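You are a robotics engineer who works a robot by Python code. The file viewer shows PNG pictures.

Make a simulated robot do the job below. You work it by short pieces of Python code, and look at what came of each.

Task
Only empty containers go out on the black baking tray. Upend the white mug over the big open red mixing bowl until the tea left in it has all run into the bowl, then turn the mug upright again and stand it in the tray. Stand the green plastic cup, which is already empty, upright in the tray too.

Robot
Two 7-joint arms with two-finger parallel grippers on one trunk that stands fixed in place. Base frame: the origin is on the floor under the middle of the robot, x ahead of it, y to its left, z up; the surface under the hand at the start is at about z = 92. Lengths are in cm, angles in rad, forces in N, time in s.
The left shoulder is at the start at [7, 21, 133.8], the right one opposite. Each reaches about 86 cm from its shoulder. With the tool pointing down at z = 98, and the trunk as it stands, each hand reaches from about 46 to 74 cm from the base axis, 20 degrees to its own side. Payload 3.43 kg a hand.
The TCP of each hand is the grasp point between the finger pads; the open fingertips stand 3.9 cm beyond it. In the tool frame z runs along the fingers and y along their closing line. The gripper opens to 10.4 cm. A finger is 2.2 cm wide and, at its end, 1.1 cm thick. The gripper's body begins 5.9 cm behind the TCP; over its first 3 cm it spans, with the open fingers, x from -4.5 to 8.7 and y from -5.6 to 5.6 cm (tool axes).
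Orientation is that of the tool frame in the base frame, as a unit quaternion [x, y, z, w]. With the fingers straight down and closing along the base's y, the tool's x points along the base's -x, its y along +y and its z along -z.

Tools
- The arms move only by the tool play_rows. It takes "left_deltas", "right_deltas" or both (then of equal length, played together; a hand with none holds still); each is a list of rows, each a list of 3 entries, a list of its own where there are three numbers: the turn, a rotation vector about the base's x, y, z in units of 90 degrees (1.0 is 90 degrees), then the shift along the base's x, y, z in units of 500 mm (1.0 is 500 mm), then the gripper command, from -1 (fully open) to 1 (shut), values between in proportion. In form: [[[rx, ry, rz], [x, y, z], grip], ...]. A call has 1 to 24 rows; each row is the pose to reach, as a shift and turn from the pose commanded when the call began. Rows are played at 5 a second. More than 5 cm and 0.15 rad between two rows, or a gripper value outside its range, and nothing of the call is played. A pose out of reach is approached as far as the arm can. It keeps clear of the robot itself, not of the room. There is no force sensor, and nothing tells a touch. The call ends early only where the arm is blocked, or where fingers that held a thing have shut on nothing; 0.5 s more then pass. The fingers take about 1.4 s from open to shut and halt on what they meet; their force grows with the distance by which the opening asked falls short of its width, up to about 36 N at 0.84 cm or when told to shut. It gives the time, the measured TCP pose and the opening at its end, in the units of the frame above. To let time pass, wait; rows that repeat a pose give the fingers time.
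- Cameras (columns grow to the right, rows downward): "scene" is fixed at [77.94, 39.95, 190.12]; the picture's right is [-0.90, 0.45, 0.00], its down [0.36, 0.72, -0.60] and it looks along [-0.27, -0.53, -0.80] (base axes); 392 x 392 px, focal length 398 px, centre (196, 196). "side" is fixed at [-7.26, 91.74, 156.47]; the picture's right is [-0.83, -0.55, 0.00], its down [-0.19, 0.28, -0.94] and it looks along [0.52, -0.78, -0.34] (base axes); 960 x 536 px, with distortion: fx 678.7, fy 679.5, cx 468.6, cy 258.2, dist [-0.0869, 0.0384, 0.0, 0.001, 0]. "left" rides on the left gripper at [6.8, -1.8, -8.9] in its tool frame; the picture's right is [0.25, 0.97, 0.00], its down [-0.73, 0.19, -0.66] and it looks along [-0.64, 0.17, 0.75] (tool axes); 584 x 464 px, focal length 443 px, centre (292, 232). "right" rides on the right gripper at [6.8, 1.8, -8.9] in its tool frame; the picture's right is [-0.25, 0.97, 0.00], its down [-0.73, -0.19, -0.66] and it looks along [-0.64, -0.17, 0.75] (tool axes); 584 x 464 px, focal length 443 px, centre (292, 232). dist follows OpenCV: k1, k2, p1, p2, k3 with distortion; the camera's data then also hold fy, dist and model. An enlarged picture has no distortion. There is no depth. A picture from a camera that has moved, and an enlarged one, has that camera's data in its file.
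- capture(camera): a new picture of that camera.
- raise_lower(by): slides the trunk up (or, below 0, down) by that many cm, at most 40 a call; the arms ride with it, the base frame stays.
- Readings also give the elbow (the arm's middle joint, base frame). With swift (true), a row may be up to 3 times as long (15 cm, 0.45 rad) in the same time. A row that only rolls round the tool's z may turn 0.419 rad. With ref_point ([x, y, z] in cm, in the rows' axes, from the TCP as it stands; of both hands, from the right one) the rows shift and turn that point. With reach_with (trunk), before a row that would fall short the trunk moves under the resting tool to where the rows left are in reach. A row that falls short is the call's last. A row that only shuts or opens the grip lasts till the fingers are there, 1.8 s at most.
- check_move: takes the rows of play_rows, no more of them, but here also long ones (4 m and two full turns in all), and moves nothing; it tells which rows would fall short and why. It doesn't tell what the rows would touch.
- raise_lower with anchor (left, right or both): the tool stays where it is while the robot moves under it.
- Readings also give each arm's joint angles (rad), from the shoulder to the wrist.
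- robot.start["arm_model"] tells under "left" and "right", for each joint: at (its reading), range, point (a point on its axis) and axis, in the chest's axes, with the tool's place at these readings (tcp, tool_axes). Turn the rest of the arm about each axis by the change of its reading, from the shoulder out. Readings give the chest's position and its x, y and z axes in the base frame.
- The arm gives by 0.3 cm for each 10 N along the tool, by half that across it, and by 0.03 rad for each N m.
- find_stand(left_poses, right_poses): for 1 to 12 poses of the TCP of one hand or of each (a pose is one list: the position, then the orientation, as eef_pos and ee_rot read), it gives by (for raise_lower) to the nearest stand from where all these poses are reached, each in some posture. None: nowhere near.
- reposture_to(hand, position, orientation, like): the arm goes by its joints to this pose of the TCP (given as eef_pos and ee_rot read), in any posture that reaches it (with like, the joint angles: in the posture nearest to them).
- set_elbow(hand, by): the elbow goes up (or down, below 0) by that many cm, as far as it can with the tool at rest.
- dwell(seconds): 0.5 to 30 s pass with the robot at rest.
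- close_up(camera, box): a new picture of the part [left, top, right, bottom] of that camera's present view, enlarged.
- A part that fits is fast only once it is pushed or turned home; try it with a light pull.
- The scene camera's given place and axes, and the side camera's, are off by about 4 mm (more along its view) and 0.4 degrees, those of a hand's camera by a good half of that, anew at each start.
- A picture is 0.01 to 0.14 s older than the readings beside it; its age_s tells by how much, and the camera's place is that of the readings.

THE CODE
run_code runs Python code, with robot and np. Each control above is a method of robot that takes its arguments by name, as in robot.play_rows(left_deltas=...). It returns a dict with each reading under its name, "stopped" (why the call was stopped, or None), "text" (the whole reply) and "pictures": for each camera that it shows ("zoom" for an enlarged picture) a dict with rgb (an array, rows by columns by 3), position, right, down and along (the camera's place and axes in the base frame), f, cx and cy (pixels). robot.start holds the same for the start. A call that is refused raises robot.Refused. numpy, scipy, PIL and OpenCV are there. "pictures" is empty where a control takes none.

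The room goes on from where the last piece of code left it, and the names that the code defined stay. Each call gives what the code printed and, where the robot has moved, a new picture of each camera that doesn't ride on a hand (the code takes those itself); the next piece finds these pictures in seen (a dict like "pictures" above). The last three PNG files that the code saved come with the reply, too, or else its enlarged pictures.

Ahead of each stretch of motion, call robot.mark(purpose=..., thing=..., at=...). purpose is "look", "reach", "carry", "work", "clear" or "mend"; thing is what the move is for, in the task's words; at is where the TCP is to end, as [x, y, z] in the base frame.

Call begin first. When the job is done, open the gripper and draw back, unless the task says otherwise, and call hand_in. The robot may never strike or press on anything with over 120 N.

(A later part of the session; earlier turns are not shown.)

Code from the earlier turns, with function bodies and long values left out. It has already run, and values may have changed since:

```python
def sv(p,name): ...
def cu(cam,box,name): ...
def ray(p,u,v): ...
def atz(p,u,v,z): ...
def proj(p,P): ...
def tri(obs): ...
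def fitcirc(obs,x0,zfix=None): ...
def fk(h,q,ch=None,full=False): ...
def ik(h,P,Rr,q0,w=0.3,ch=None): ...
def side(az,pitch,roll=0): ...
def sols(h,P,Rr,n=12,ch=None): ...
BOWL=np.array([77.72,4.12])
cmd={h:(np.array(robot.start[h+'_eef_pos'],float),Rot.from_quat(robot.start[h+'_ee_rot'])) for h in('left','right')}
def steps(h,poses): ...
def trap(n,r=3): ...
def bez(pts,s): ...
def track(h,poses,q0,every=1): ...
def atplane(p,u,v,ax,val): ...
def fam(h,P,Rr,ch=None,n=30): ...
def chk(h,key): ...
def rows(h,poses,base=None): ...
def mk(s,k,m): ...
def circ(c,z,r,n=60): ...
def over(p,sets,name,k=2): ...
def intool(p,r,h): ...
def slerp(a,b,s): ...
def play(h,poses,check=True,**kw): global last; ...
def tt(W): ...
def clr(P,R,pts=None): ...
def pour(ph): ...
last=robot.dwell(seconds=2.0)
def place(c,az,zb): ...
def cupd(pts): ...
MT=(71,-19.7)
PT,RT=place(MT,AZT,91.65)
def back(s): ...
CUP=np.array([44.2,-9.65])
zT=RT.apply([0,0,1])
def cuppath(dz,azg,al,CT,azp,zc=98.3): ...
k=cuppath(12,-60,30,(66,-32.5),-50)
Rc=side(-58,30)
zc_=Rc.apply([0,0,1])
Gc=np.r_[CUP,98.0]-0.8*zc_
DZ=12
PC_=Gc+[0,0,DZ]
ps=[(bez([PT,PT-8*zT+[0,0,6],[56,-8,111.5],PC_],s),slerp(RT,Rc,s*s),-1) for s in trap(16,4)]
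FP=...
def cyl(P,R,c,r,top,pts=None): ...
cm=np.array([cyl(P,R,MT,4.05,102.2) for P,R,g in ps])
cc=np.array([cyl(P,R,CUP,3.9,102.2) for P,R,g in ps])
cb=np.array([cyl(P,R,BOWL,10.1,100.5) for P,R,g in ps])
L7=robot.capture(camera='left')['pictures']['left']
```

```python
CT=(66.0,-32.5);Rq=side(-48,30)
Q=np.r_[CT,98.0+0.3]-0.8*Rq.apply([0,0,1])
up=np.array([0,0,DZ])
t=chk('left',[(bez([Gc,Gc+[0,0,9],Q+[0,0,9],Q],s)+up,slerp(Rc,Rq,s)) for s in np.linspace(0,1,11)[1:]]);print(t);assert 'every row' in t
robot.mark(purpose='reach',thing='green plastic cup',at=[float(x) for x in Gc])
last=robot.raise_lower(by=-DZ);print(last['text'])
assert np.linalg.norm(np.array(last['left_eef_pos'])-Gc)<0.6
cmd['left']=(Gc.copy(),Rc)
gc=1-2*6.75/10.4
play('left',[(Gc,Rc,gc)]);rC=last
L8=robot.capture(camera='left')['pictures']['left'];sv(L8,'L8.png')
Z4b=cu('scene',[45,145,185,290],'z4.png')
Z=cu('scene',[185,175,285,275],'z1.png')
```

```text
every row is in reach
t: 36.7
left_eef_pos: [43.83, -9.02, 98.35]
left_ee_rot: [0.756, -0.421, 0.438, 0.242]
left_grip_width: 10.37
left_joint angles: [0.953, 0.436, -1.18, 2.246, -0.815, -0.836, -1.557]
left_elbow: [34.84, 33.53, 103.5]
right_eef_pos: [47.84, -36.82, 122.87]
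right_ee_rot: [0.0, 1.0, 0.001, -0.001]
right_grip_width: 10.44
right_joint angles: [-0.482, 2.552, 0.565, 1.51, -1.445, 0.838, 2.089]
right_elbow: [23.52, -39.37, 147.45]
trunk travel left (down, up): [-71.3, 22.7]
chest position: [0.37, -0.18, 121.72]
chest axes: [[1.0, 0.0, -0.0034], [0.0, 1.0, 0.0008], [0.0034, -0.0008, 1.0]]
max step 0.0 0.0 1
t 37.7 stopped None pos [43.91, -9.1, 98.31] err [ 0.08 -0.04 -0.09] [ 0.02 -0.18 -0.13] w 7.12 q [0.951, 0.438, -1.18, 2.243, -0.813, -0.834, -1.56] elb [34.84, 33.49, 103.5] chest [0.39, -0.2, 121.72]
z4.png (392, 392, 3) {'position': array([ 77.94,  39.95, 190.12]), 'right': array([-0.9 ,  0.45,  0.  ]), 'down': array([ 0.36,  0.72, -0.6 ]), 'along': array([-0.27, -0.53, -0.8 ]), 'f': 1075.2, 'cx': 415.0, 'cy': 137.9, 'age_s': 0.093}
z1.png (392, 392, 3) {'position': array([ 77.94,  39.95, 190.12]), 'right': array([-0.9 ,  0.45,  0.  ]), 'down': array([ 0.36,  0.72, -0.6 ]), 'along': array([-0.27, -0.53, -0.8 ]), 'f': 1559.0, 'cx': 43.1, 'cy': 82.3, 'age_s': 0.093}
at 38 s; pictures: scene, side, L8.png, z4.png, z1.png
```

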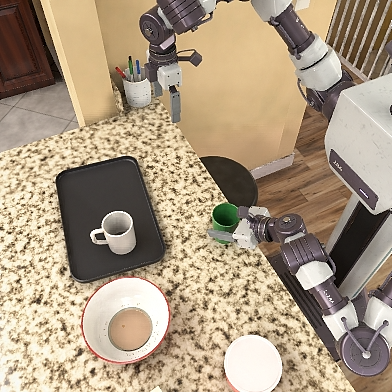

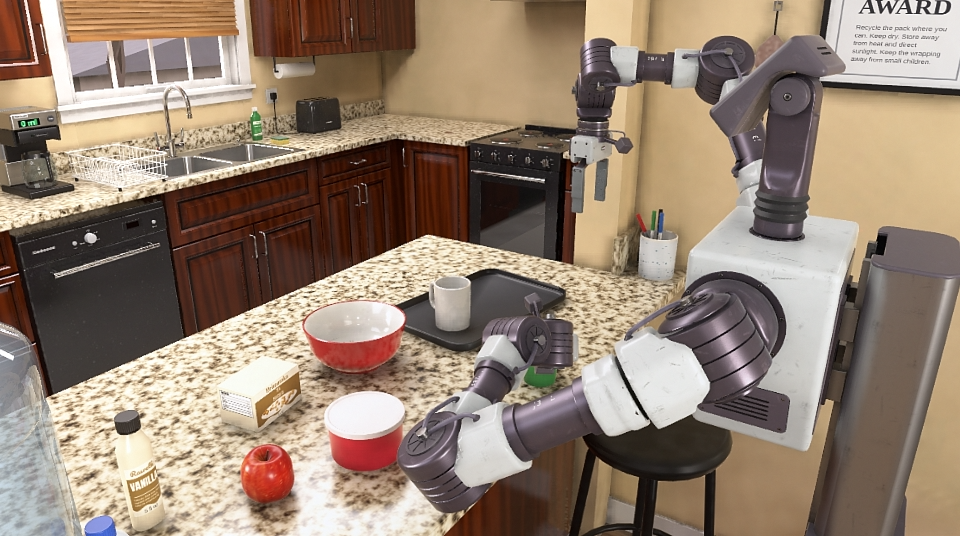

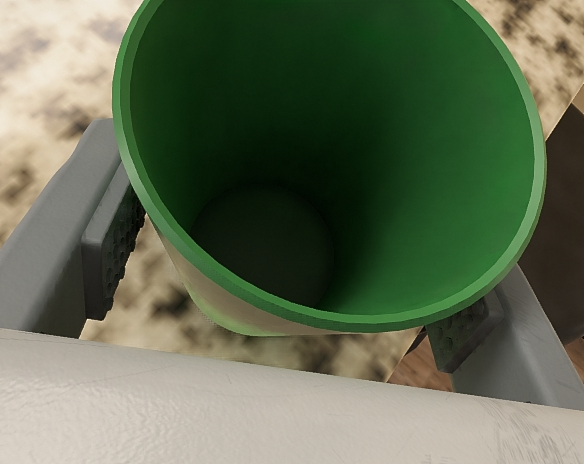

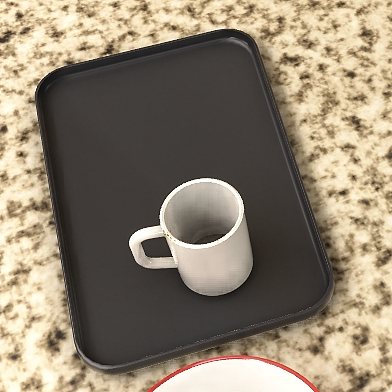

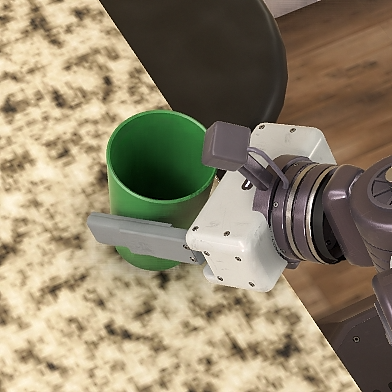

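```python
Q[2]=98.72
v=np.array([1,2,3,3.6,4,4,4,4,4,4,4,3.8,3.4,2.9,2.3,1.7,1.1,0.6]);sv_=np.cumsum(v)/v.sum()
ps=[(bez([Gc,Gc+[0,0,9],Q+[0,0,9],Q],s),slerp(Rc,Rq,s*s*(3-2*s)),gc) for s in sv_]
cm=np.array([cyl(P,R,MT,4.05,102.2) for P,R,g in ps]);print(cm);assert cm.min()>1.5
robot.mark(purpose='carry',thing='green plastic cup into the black baking tray',at=[float(x) for x in Q])
play('left',ps)
L9=robot.capture(camera='left')['pictures']['left'];sv(L9,'L9.png')
Z=cu('scene',[75,160,175,260],'z1.png')
Zb=cu('side',[390,250,570,370],'z2.png')
```

```text
[18.25 18.01 17.25 15.79 13.59 11.04  8.34  5.79  3.7   2.24  1.96  1.9   1.85  1.77  1.74  1.74  1.74  1.74]
max step 3.54 0.02 18
t 41.7 stopped None pos [65.62, -32.13, 98.73] err [ 0.08 -0.14  0.01] [ 0.11 -0.19  0.03] w 7.12 q [1.272, -0.36, -1.351, 0.728, -0.414, -0.389, -1.862] elb [37.97, 5.64, 112.96] chest [0.46, -0.35, 121.69]
z1.png (392, 392, 3) {'position': array([ 77.94,  39.95, 190.12]), 'right': array([-0.9 ,  0.45,  0.  ]), 'down': array([ 0.36,  0.72, -0.6 ]), 'along': array([-0.27, -0.53, -0.8 ]), 'f': 1559.0, 'cx': 474.3, 'cy': 141.1, 'age_s': 0.104}
z2.png (538, 960, 3) {'position': array([ -7.26,  91.74, 156.47]), 'right': array([-0.83, -0.55,  0.  ]), 'down': array([-0.19,  0.28, -0.94]), 'along': array([ 0.52, -0.78, -0.34]), 'f': 3032.3, 'cx': 428.9, 'cy': 36.7, 'age_s': 0.103}
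at 42 s; pictures: scene, side, L9.png, z1.png, z2.png
```

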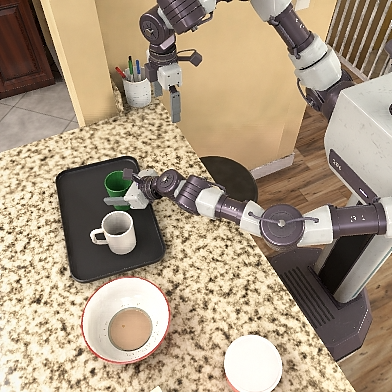

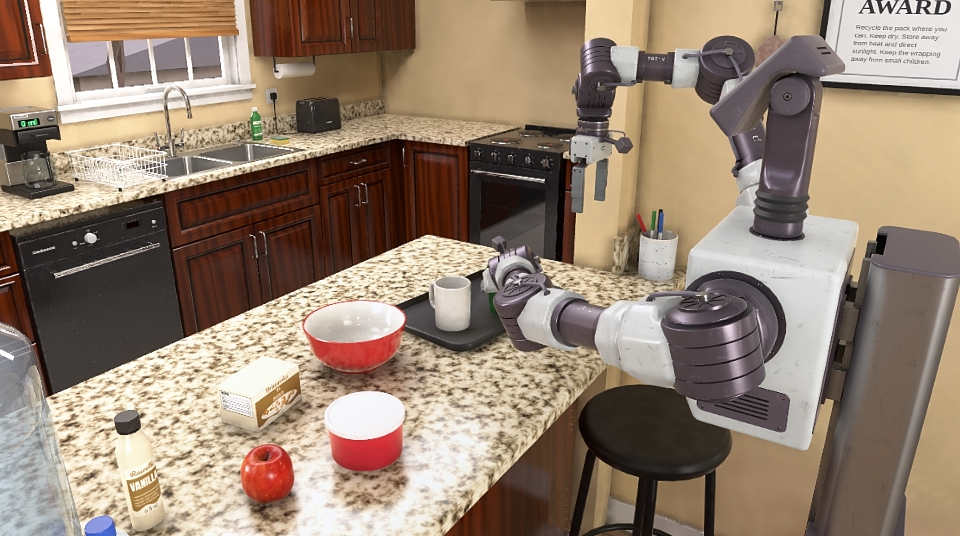

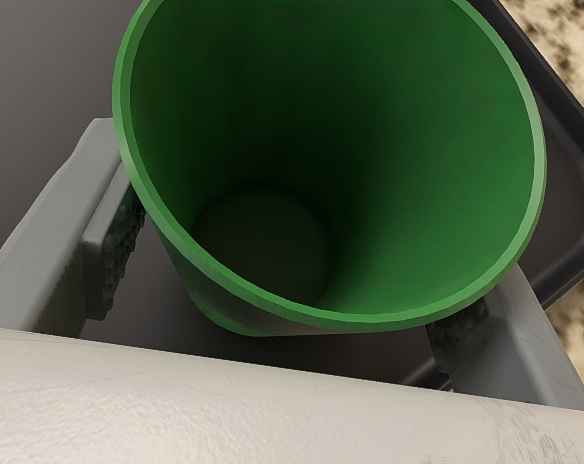

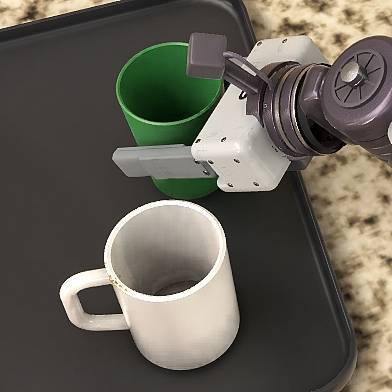

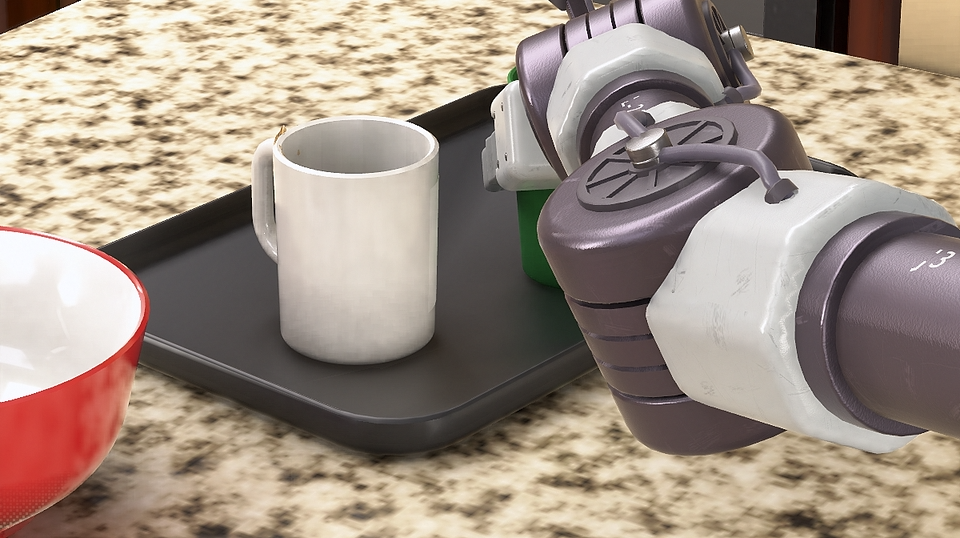

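```python
zq=Rq.apply([0,0,1]);E=Q-15*zq+[0,0,8]
g0=1-2*9.7/10.4
ps=[(Q,Rq,g0)]+[(bez([Q,Q-5*zq+[0,0,6],E],s),Rq,g0+(-1-g0)*float(s>0.55)) for s in trap(10,3)]
cm=np.array([cyl(P,R,MT,4.05,102.2) for P,R,g in ps]);cc=np.array([cyl(P,R,CT,3.85,102.6) for P,R,g in ps]);print(cm,cc);assert cm.min()>1.5 and cc.min()>1.1
robot.mark(purpose='clear',thing='green plastic cup',at=[float(x) for x in E])
play('left',ps)
L10=robot.capture(camera='left')['pictures']['left'];sv(L10,'L10.png')
Z4c=cu('scene',[45,145,185,290],'z4.png')
Z=cu('scene',[60,250,200,390],'z1.png')
```

```text
[1.74 1.74 1.75 1.91 2.41 2.98 4.1  5.8  7.69 9.03 9.73] [ 1.36  1.35  1.35  1.35  1.63  2.66  4.67  6.96  9.4  11.09 11.96]
max step 2.68 0.0 11
t 44.7 stopped None pos [56.92, -22.31, 114.1] err [ 0.08  0.02 -0.12] [ 0.09 -0.35  0.15] w 10.41 q [1.393, -0.061, -1.023, 1.566, -1.112, -0.777, -1.306] elb [41.81, 16.12, 117.11] chest [0.56, -0.21, 121.78]
z4.png (392, 392, 3) {'position': array([ 77.94,  39.95, 190.12]), 'right': array([-0.9 ,  0.45,  0.  ]), 'down': array([ 0.36,  0.72, -0.6 ]), 'along': array([-0.27, -0.53, -0.8 ]), 'f': 1075.2, 'cx': 415.0, 'cy': 137.9, 'age_s': 0.099}
z1.png (392, 392, 3) {'position': array([ 77.94,  39.95, 190.12]), 'right': array([-0.9 ,  0.45,  0.  ]), 'down': array([ 0.36,  0.72, -0.6 ]), 'along': array([-0.27, -0.53, -0.8 ]), 'f': 1113.6, 'cx': 380.8, 'cy': -151.2, 'age_s': 0.099}
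at 45 s; pictures: scene, side, L10.png, z4.png, z1.png
```

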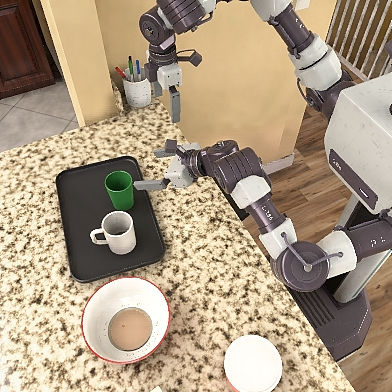

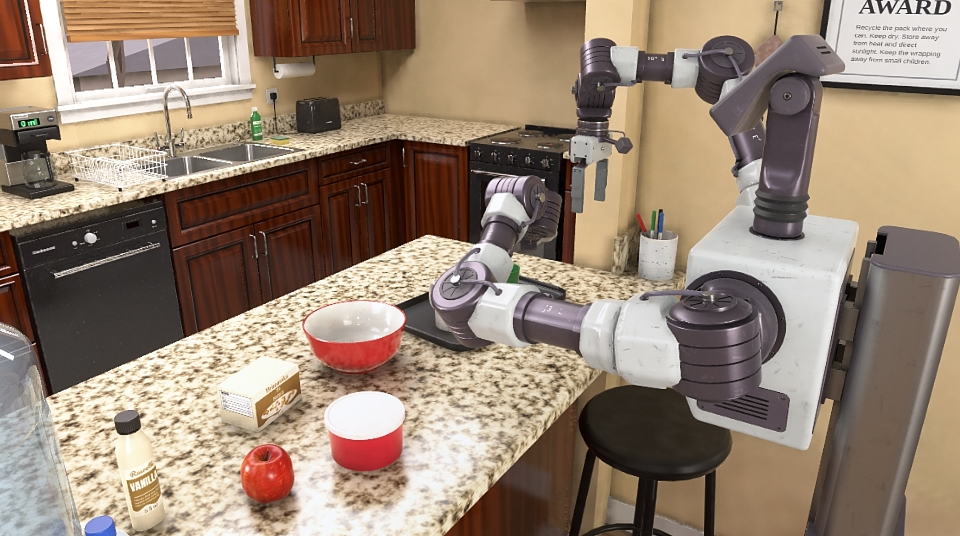

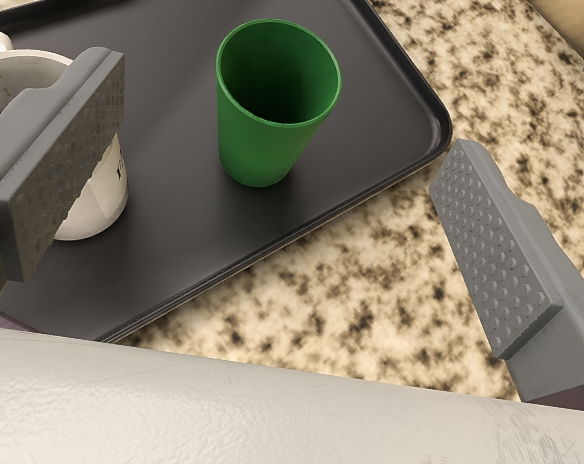

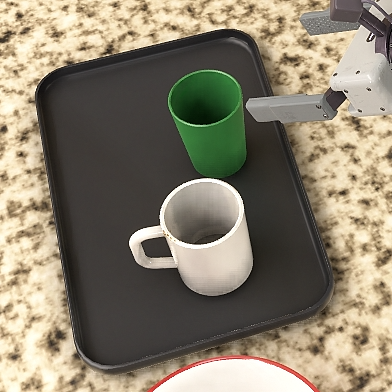

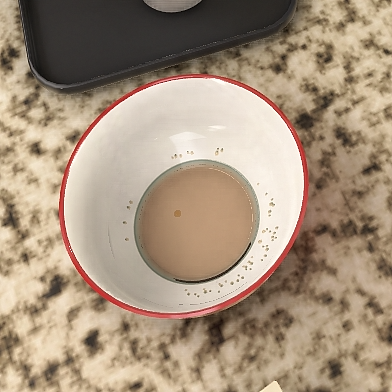

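Request:
hand_in()

```text
Handed in.
```

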